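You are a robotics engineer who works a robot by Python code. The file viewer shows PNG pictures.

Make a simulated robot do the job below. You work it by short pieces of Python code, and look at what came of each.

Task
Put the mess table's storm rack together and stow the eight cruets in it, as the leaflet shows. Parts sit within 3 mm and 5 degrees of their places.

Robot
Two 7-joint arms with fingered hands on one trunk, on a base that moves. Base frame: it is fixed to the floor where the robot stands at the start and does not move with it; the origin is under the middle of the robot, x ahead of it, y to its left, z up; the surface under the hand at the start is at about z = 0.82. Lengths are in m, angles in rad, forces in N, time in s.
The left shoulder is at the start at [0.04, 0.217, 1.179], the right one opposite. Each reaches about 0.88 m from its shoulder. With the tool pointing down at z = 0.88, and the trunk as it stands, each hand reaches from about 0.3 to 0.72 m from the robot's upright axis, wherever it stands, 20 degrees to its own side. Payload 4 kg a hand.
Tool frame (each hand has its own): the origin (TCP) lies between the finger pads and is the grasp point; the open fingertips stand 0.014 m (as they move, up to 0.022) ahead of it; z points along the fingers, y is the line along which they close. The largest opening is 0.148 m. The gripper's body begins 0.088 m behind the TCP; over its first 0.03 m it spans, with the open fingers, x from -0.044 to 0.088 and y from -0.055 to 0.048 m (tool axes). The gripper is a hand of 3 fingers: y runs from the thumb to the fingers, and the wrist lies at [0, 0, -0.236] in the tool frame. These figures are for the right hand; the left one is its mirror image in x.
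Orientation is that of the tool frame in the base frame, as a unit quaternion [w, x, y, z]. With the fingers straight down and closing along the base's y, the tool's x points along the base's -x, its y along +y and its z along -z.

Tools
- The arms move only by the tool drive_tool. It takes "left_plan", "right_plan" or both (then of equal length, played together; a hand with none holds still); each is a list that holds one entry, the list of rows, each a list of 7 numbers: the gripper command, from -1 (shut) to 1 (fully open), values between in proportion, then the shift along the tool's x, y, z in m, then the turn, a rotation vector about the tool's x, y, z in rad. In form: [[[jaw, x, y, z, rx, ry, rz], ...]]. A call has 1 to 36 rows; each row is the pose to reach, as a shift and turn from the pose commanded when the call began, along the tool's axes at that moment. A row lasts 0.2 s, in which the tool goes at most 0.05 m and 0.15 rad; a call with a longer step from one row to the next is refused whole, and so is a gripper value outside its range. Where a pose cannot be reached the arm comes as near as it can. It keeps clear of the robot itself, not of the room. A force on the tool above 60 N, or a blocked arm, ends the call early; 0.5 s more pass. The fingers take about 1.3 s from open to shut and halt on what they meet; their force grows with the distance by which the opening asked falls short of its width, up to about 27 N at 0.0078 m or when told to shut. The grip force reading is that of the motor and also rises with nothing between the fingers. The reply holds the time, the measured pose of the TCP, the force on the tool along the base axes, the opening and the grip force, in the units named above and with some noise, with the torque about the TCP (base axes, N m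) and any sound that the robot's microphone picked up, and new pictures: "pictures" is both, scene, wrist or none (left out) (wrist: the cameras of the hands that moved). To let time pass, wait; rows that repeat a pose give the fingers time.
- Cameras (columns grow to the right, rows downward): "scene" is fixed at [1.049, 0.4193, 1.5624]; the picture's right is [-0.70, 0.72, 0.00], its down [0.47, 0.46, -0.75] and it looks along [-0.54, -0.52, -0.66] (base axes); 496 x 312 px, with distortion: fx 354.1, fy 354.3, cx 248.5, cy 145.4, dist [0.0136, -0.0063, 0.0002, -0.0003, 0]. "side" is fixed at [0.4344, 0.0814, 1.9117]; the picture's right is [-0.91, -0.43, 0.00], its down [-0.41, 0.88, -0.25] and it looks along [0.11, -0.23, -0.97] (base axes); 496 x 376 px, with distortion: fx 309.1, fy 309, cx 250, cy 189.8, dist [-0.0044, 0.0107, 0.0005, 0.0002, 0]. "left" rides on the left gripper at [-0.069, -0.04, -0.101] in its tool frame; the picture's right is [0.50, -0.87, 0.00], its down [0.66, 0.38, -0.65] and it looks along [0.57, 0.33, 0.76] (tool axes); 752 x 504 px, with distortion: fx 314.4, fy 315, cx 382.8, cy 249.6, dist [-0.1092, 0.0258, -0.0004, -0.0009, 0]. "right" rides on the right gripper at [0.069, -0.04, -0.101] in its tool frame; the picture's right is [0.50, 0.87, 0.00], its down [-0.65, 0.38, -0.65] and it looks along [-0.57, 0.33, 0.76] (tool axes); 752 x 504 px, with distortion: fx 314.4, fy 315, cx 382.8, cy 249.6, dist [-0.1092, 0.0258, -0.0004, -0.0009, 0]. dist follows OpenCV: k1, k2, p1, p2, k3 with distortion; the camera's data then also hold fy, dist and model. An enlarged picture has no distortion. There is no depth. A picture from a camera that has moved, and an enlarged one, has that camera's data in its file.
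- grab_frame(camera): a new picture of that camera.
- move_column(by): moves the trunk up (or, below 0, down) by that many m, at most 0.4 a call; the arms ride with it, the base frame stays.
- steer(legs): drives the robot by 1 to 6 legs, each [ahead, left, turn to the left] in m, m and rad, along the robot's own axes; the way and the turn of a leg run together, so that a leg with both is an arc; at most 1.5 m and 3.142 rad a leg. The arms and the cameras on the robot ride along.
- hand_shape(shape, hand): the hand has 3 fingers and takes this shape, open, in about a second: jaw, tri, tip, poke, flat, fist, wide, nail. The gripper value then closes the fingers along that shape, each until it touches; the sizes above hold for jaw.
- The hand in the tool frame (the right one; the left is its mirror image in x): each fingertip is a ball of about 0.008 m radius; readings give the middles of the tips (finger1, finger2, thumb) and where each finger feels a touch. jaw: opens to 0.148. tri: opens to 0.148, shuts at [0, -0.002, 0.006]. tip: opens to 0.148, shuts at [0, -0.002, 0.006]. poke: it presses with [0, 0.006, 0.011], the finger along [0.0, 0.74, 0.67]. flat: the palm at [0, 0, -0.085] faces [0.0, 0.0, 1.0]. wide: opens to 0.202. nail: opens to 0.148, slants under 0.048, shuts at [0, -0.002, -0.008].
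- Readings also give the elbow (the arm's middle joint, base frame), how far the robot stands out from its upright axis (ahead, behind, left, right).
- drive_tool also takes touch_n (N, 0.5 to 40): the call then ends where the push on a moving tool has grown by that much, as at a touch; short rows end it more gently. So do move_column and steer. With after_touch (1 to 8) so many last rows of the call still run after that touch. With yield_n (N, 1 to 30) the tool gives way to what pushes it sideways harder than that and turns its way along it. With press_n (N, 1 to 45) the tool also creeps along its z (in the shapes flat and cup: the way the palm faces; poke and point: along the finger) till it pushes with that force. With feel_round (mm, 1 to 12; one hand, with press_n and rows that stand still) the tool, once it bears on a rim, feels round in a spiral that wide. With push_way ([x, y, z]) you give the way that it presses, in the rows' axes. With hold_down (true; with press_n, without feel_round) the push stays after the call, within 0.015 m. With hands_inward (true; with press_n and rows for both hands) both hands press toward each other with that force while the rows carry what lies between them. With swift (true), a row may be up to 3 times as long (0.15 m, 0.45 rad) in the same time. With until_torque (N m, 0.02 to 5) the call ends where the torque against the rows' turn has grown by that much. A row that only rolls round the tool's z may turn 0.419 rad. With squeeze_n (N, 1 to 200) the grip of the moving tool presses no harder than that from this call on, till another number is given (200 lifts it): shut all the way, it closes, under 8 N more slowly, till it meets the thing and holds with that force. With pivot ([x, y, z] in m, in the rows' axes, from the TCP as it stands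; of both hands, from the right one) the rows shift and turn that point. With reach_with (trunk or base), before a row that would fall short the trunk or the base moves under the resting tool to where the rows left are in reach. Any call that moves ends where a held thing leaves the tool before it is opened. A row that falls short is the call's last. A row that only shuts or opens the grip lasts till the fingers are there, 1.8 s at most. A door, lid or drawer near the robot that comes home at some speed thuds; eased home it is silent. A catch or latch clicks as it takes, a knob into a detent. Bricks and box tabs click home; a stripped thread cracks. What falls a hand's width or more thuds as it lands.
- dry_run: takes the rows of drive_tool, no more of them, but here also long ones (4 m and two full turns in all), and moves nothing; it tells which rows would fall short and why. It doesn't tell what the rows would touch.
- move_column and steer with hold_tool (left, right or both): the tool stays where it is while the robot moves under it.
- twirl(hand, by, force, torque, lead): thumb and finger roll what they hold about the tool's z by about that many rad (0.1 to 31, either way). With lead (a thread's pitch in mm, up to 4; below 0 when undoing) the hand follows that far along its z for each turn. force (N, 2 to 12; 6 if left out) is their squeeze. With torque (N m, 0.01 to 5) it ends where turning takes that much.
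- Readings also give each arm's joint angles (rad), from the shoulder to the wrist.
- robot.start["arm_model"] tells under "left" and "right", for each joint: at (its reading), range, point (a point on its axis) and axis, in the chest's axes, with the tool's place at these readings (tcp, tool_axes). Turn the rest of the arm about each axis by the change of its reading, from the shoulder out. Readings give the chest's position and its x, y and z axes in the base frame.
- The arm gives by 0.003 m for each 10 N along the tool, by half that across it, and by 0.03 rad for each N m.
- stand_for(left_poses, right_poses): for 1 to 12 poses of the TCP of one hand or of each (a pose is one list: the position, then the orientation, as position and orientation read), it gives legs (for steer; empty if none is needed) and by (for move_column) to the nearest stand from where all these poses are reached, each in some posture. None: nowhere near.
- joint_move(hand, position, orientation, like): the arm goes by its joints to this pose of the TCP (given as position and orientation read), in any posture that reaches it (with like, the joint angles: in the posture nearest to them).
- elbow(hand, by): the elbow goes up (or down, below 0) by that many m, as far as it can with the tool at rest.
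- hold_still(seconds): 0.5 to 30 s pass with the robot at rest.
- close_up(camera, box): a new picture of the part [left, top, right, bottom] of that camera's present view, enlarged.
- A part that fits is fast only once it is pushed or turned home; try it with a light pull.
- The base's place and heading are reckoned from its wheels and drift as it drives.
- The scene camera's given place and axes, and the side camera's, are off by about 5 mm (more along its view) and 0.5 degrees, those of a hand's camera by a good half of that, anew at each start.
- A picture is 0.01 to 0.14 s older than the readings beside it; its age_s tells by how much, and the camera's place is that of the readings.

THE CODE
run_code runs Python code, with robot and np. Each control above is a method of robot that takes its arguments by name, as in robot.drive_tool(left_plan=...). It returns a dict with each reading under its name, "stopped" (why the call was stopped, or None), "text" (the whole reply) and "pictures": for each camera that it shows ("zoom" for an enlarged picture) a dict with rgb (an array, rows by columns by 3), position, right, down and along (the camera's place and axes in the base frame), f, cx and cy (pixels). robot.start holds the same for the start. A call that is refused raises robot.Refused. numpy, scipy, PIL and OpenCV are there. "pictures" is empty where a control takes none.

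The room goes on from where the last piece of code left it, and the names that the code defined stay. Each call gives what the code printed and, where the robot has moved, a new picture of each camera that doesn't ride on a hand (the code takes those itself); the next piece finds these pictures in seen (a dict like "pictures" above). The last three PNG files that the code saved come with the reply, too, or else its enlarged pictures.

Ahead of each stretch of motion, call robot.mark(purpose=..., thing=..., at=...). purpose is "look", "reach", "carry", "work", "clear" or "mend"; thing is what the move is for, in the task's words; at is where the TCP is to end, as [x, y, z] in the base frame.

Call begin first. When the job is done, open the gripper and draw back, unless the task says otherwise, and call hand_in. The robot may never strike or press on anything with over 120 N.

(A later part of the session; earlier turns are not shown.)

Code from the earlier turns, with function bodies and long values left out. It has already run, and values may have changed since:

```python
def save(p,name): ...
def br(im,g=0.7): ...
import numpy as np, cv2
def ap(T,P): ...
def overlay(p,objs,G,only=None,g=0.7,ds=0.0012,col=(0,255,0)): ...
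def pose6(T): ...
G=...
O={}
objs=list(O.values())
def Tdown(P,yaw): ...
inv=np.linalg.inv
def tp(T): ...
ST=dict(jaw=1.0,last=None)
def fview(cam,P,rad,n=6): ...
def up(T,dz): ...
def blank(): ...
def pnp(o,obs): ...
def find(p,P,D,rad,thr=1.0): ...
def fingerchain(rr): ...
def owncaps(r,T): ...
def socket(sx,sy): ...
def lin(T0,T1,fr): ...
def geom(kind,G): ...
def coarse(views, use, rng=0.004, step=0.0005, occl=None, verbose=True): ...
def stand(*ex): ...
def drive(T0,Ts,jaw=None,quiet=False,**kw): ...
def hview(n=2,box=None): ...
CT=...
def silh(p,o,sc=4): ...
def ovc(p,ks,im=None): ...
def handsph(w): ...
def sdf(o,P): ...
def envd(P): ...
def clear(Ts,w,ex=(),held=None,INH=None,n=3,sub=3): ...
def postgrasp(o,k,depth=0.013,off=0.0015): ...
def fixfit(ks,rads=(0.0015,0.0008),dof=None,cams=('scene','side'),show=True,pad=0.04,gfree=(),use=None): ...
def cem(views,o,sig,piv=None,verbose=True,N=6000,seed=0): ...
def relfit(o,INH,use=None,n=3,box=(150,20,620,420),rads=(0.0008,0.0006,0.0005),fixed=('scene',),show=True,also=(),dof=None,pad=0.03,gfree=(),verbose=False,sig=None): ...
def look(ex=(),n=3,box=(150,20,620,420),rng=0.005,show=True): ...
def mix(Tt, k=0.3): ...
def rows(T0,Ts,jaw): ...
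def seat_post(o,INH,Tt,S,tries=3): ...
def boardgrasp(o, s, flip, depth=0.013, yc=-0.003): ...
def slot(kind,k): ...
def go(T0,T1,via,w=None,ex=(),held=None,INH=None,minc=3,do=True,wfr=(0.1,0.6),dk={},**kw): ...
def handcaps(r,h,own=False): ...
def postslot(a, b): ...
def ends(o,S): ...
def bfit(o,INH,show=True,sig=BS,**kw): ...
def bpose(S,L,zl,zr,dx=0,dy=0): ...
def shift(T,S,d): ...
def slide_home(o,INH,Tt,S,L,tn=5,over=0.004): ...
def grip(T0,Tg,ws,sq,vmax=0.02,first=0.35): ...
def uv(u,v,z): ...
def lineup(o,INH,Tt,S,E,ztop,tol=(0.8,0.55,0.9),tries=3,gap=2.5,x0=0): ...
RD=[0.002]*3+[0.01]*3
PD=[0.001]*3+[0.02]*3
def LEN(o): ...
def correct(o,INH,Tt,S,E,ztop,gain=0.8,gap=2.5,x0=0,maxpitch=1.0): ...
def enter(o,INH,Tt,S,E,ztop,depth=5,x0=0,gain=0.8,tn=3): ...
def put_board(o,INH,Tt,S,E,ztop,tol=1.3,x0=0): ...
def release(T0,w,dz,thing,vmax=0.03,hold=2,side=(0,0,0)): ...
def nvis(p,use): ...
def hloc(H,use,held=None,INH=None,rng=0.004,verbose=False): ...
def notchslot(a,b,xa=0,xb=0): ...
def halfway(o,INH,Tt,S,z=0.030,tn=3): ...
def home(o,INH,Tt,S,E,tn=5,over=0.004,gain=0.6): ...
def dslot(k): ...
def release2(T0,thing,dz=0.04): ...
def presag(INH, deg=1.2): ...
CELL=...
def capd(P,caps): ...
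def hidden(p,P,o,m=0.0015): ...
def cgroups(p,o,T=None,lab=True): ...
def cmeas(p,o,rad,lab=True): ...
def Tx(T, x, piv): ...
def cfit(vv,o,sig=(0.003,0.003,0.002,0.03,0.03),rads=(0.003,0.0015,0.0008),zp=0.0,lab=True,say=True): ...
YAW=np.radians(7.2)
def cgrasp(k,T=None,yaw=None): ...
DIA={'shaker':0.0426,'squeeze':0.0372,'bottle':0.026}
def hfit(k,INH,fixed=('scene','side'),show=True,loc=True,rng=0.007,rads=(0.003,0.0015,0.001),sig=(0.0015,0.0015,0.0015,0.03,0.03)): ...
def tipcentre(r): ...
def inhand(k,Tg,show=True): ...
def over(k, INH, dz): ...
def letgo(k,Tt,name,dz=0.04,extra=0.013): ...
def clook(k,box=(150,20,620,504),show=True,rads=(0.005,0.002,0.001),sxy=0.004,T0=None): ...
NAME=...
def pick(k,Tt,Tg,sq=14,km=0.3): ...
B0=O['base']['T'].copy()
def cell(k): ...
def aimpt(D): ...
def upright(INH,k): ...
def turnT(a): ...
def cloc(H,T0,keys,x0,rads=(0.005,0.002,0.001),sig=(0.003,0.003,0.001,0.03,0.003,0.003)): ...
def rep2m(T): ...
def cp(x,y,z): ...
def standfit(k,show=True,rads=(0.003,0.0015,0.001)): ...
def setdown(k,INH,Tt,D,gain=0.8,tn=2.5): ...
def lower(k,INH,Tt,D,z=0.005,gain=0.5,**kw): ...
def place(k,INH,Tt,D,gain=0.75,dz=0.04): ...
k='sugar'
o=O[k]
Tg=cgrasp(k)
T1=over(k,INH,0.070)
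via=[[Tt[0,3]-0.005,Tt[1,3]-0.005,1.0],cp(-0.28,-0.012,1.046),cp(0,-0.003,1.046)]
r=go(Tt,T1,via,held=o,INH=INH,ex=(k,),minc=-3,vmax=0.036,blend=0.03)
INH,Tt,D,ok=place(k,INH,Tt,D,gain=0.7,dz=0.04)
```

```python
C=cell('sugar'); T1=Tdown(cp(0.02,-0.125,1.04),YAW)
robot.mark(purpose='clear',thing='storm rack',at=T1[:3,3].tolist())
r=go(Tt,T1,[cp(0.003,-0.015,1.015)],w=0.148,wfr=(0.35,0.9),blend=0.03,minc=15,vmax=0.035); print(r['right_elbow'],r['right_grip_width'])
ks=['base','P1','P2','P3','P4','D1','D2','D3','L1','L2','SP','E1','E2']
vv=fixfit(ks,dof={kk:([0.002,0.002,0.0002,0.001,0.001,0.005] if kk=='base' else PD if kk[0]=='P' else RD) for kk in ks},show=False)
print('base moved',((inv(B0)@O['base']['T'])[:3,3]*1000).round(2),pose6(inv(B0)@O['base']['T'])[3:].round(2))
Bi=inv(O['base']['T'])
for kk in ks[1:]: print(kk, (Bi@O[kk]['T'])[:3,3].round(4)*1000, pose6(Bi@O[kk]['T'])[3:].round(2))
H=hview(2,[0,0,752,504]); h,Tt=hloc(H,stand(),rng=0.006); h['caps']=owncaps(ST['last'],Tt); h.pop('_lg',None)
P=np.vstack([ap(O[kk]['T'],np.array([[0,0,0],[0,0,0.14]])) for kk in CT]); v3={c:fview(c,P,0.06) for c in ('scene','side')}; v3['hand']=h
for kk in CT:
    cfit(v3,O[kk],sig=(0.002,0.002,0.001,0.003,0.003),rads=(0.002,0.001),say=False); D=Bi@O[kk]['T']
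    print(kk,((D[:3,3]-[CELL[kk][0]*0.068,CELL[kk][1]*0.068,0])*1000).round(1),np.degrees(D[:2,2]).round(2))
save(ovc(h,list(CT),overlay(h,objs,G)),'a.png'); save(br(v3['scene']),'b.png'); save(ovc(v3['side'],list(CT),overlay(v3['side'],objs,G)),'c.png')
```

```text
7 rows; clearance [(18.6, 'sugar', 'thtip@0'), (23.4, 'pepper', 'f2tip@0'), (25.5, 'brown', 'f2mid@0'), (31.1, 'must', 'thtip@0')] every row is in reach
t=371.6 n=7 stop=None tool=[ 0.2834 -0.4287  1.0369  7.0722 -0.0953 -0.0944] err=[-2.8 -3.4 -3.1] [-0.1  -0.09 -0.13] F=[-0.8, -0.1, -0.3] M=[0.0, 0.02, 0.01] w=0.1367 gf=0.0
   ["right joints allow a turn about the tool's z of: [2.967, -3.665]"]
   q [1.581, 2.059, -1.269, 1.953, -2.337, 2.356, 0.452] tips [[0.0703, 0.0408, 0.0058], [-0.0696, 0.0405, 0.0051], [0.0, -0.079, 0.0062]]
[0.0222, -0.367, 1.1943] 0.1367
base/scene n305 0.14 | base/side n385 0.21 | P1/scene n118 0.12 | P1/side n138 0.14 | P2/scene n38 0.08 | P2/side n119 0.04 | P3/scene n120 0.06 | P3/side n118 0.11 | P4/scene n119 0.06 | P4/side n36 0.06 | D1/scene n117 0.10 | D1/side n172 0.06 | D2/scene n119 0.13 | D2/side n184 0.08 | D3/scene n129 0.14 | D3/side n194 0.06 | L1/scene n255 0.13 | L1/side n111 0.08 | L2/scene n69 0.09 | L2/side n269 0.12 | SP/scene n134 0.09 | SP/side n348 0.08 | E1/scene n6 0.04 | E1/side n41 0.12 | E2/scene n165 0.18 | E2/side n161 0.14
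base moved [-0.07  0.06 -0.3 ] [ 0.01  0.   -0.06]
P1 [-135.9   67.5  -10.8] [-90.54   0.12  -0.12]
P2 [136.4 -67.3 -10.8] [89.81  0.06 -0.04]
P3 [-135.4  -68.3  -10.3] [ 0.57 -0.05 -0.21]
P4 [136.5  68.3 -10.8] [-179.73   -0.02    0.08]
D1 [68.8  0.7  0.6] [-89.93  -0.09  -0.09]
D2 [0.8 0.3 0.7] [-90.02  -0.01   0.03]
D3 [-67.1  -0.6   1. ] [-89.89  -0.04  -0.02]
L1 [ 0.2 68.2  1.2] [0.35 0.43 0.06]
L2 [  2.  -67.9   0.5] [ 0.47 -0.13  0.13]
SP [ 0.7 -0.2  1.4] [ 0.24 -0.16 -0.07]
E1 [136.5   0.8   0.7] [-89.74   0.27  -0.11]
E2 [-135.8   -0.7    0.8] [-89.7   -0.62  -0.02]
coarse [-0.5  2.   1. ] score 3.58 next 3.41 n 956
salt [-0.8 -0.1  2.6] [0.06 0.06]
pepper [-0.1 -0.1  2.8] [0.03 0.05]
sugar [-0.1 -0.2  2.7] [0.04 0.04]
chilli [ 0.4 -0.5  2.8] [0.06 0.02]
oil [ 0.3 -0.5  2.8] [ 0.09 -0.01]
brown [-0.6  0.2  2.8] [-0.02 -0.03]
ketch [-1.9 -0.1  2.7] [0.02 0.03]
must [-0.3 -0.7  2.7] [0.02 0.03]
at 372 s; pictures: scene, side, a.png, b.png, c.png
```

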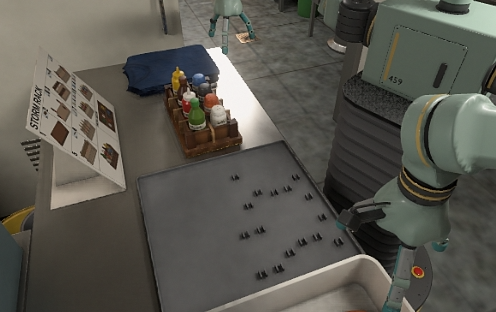

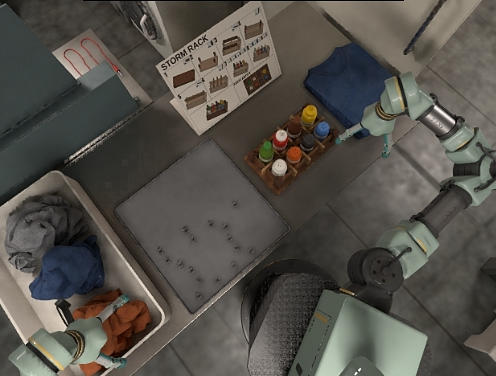

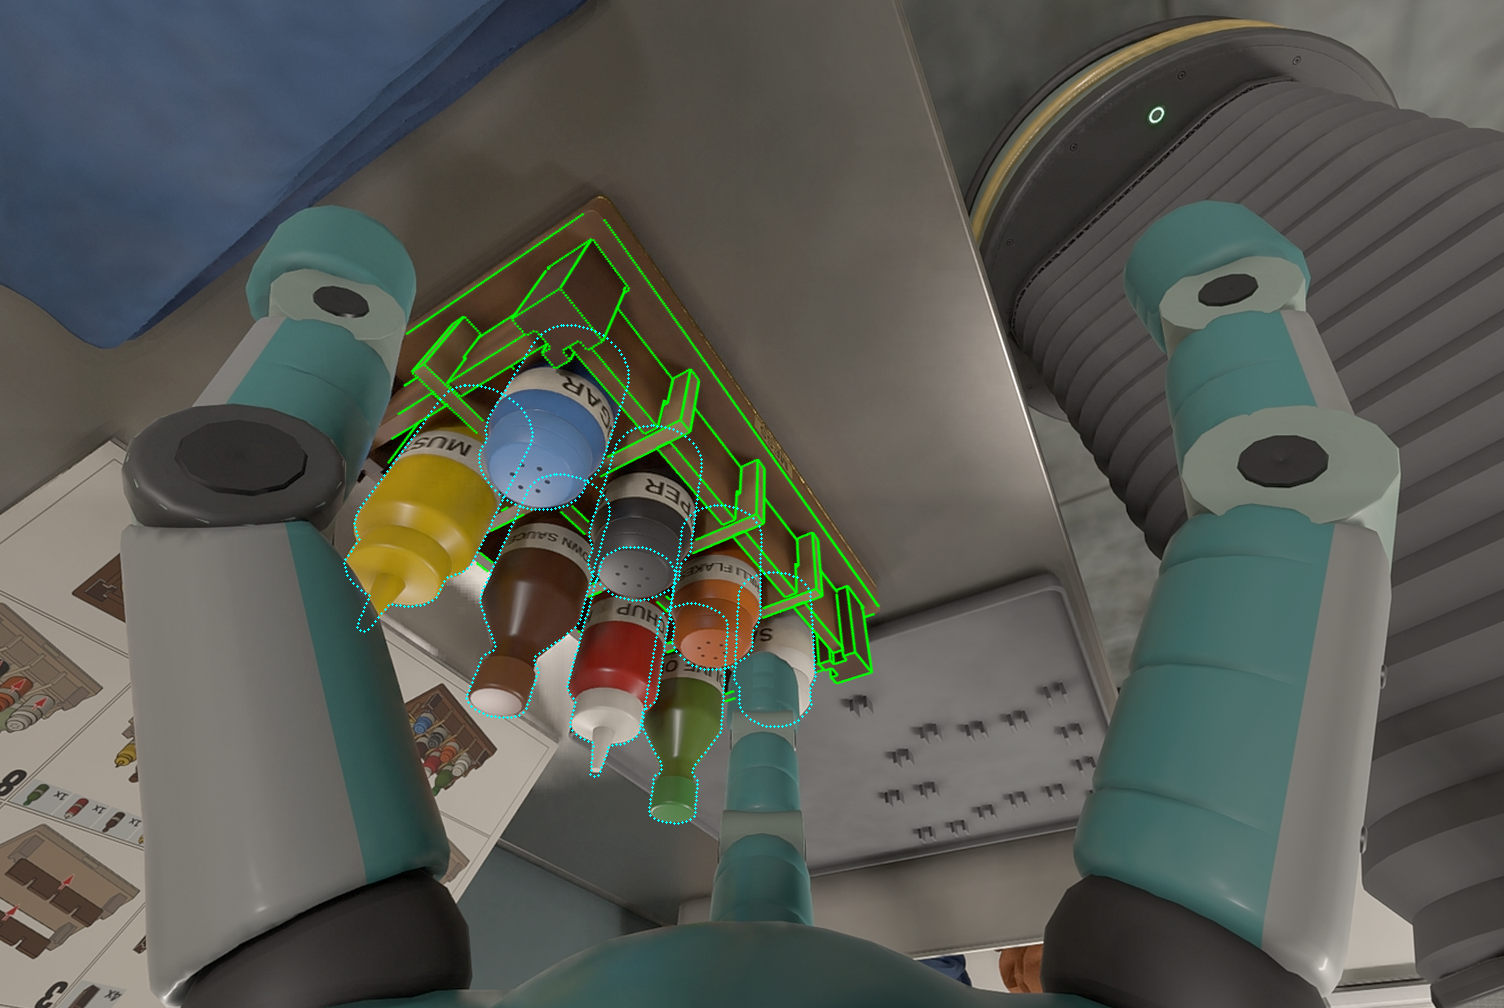

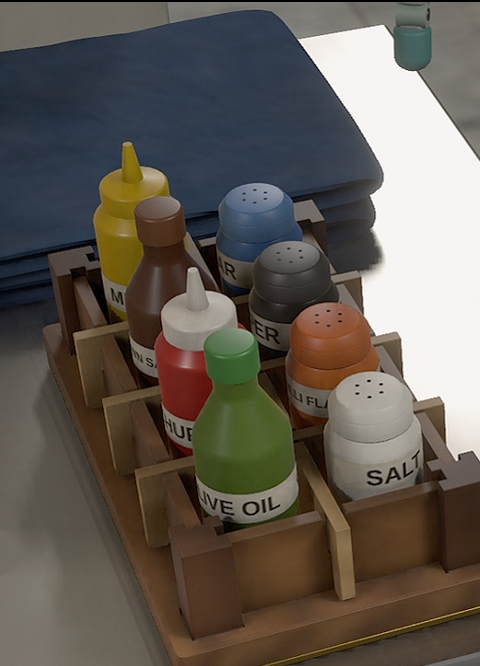

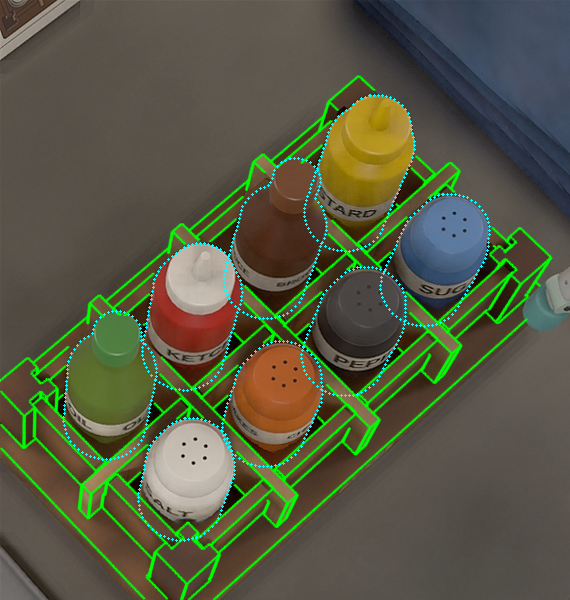

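Request:
hand_in()

```text
Handed in.
```

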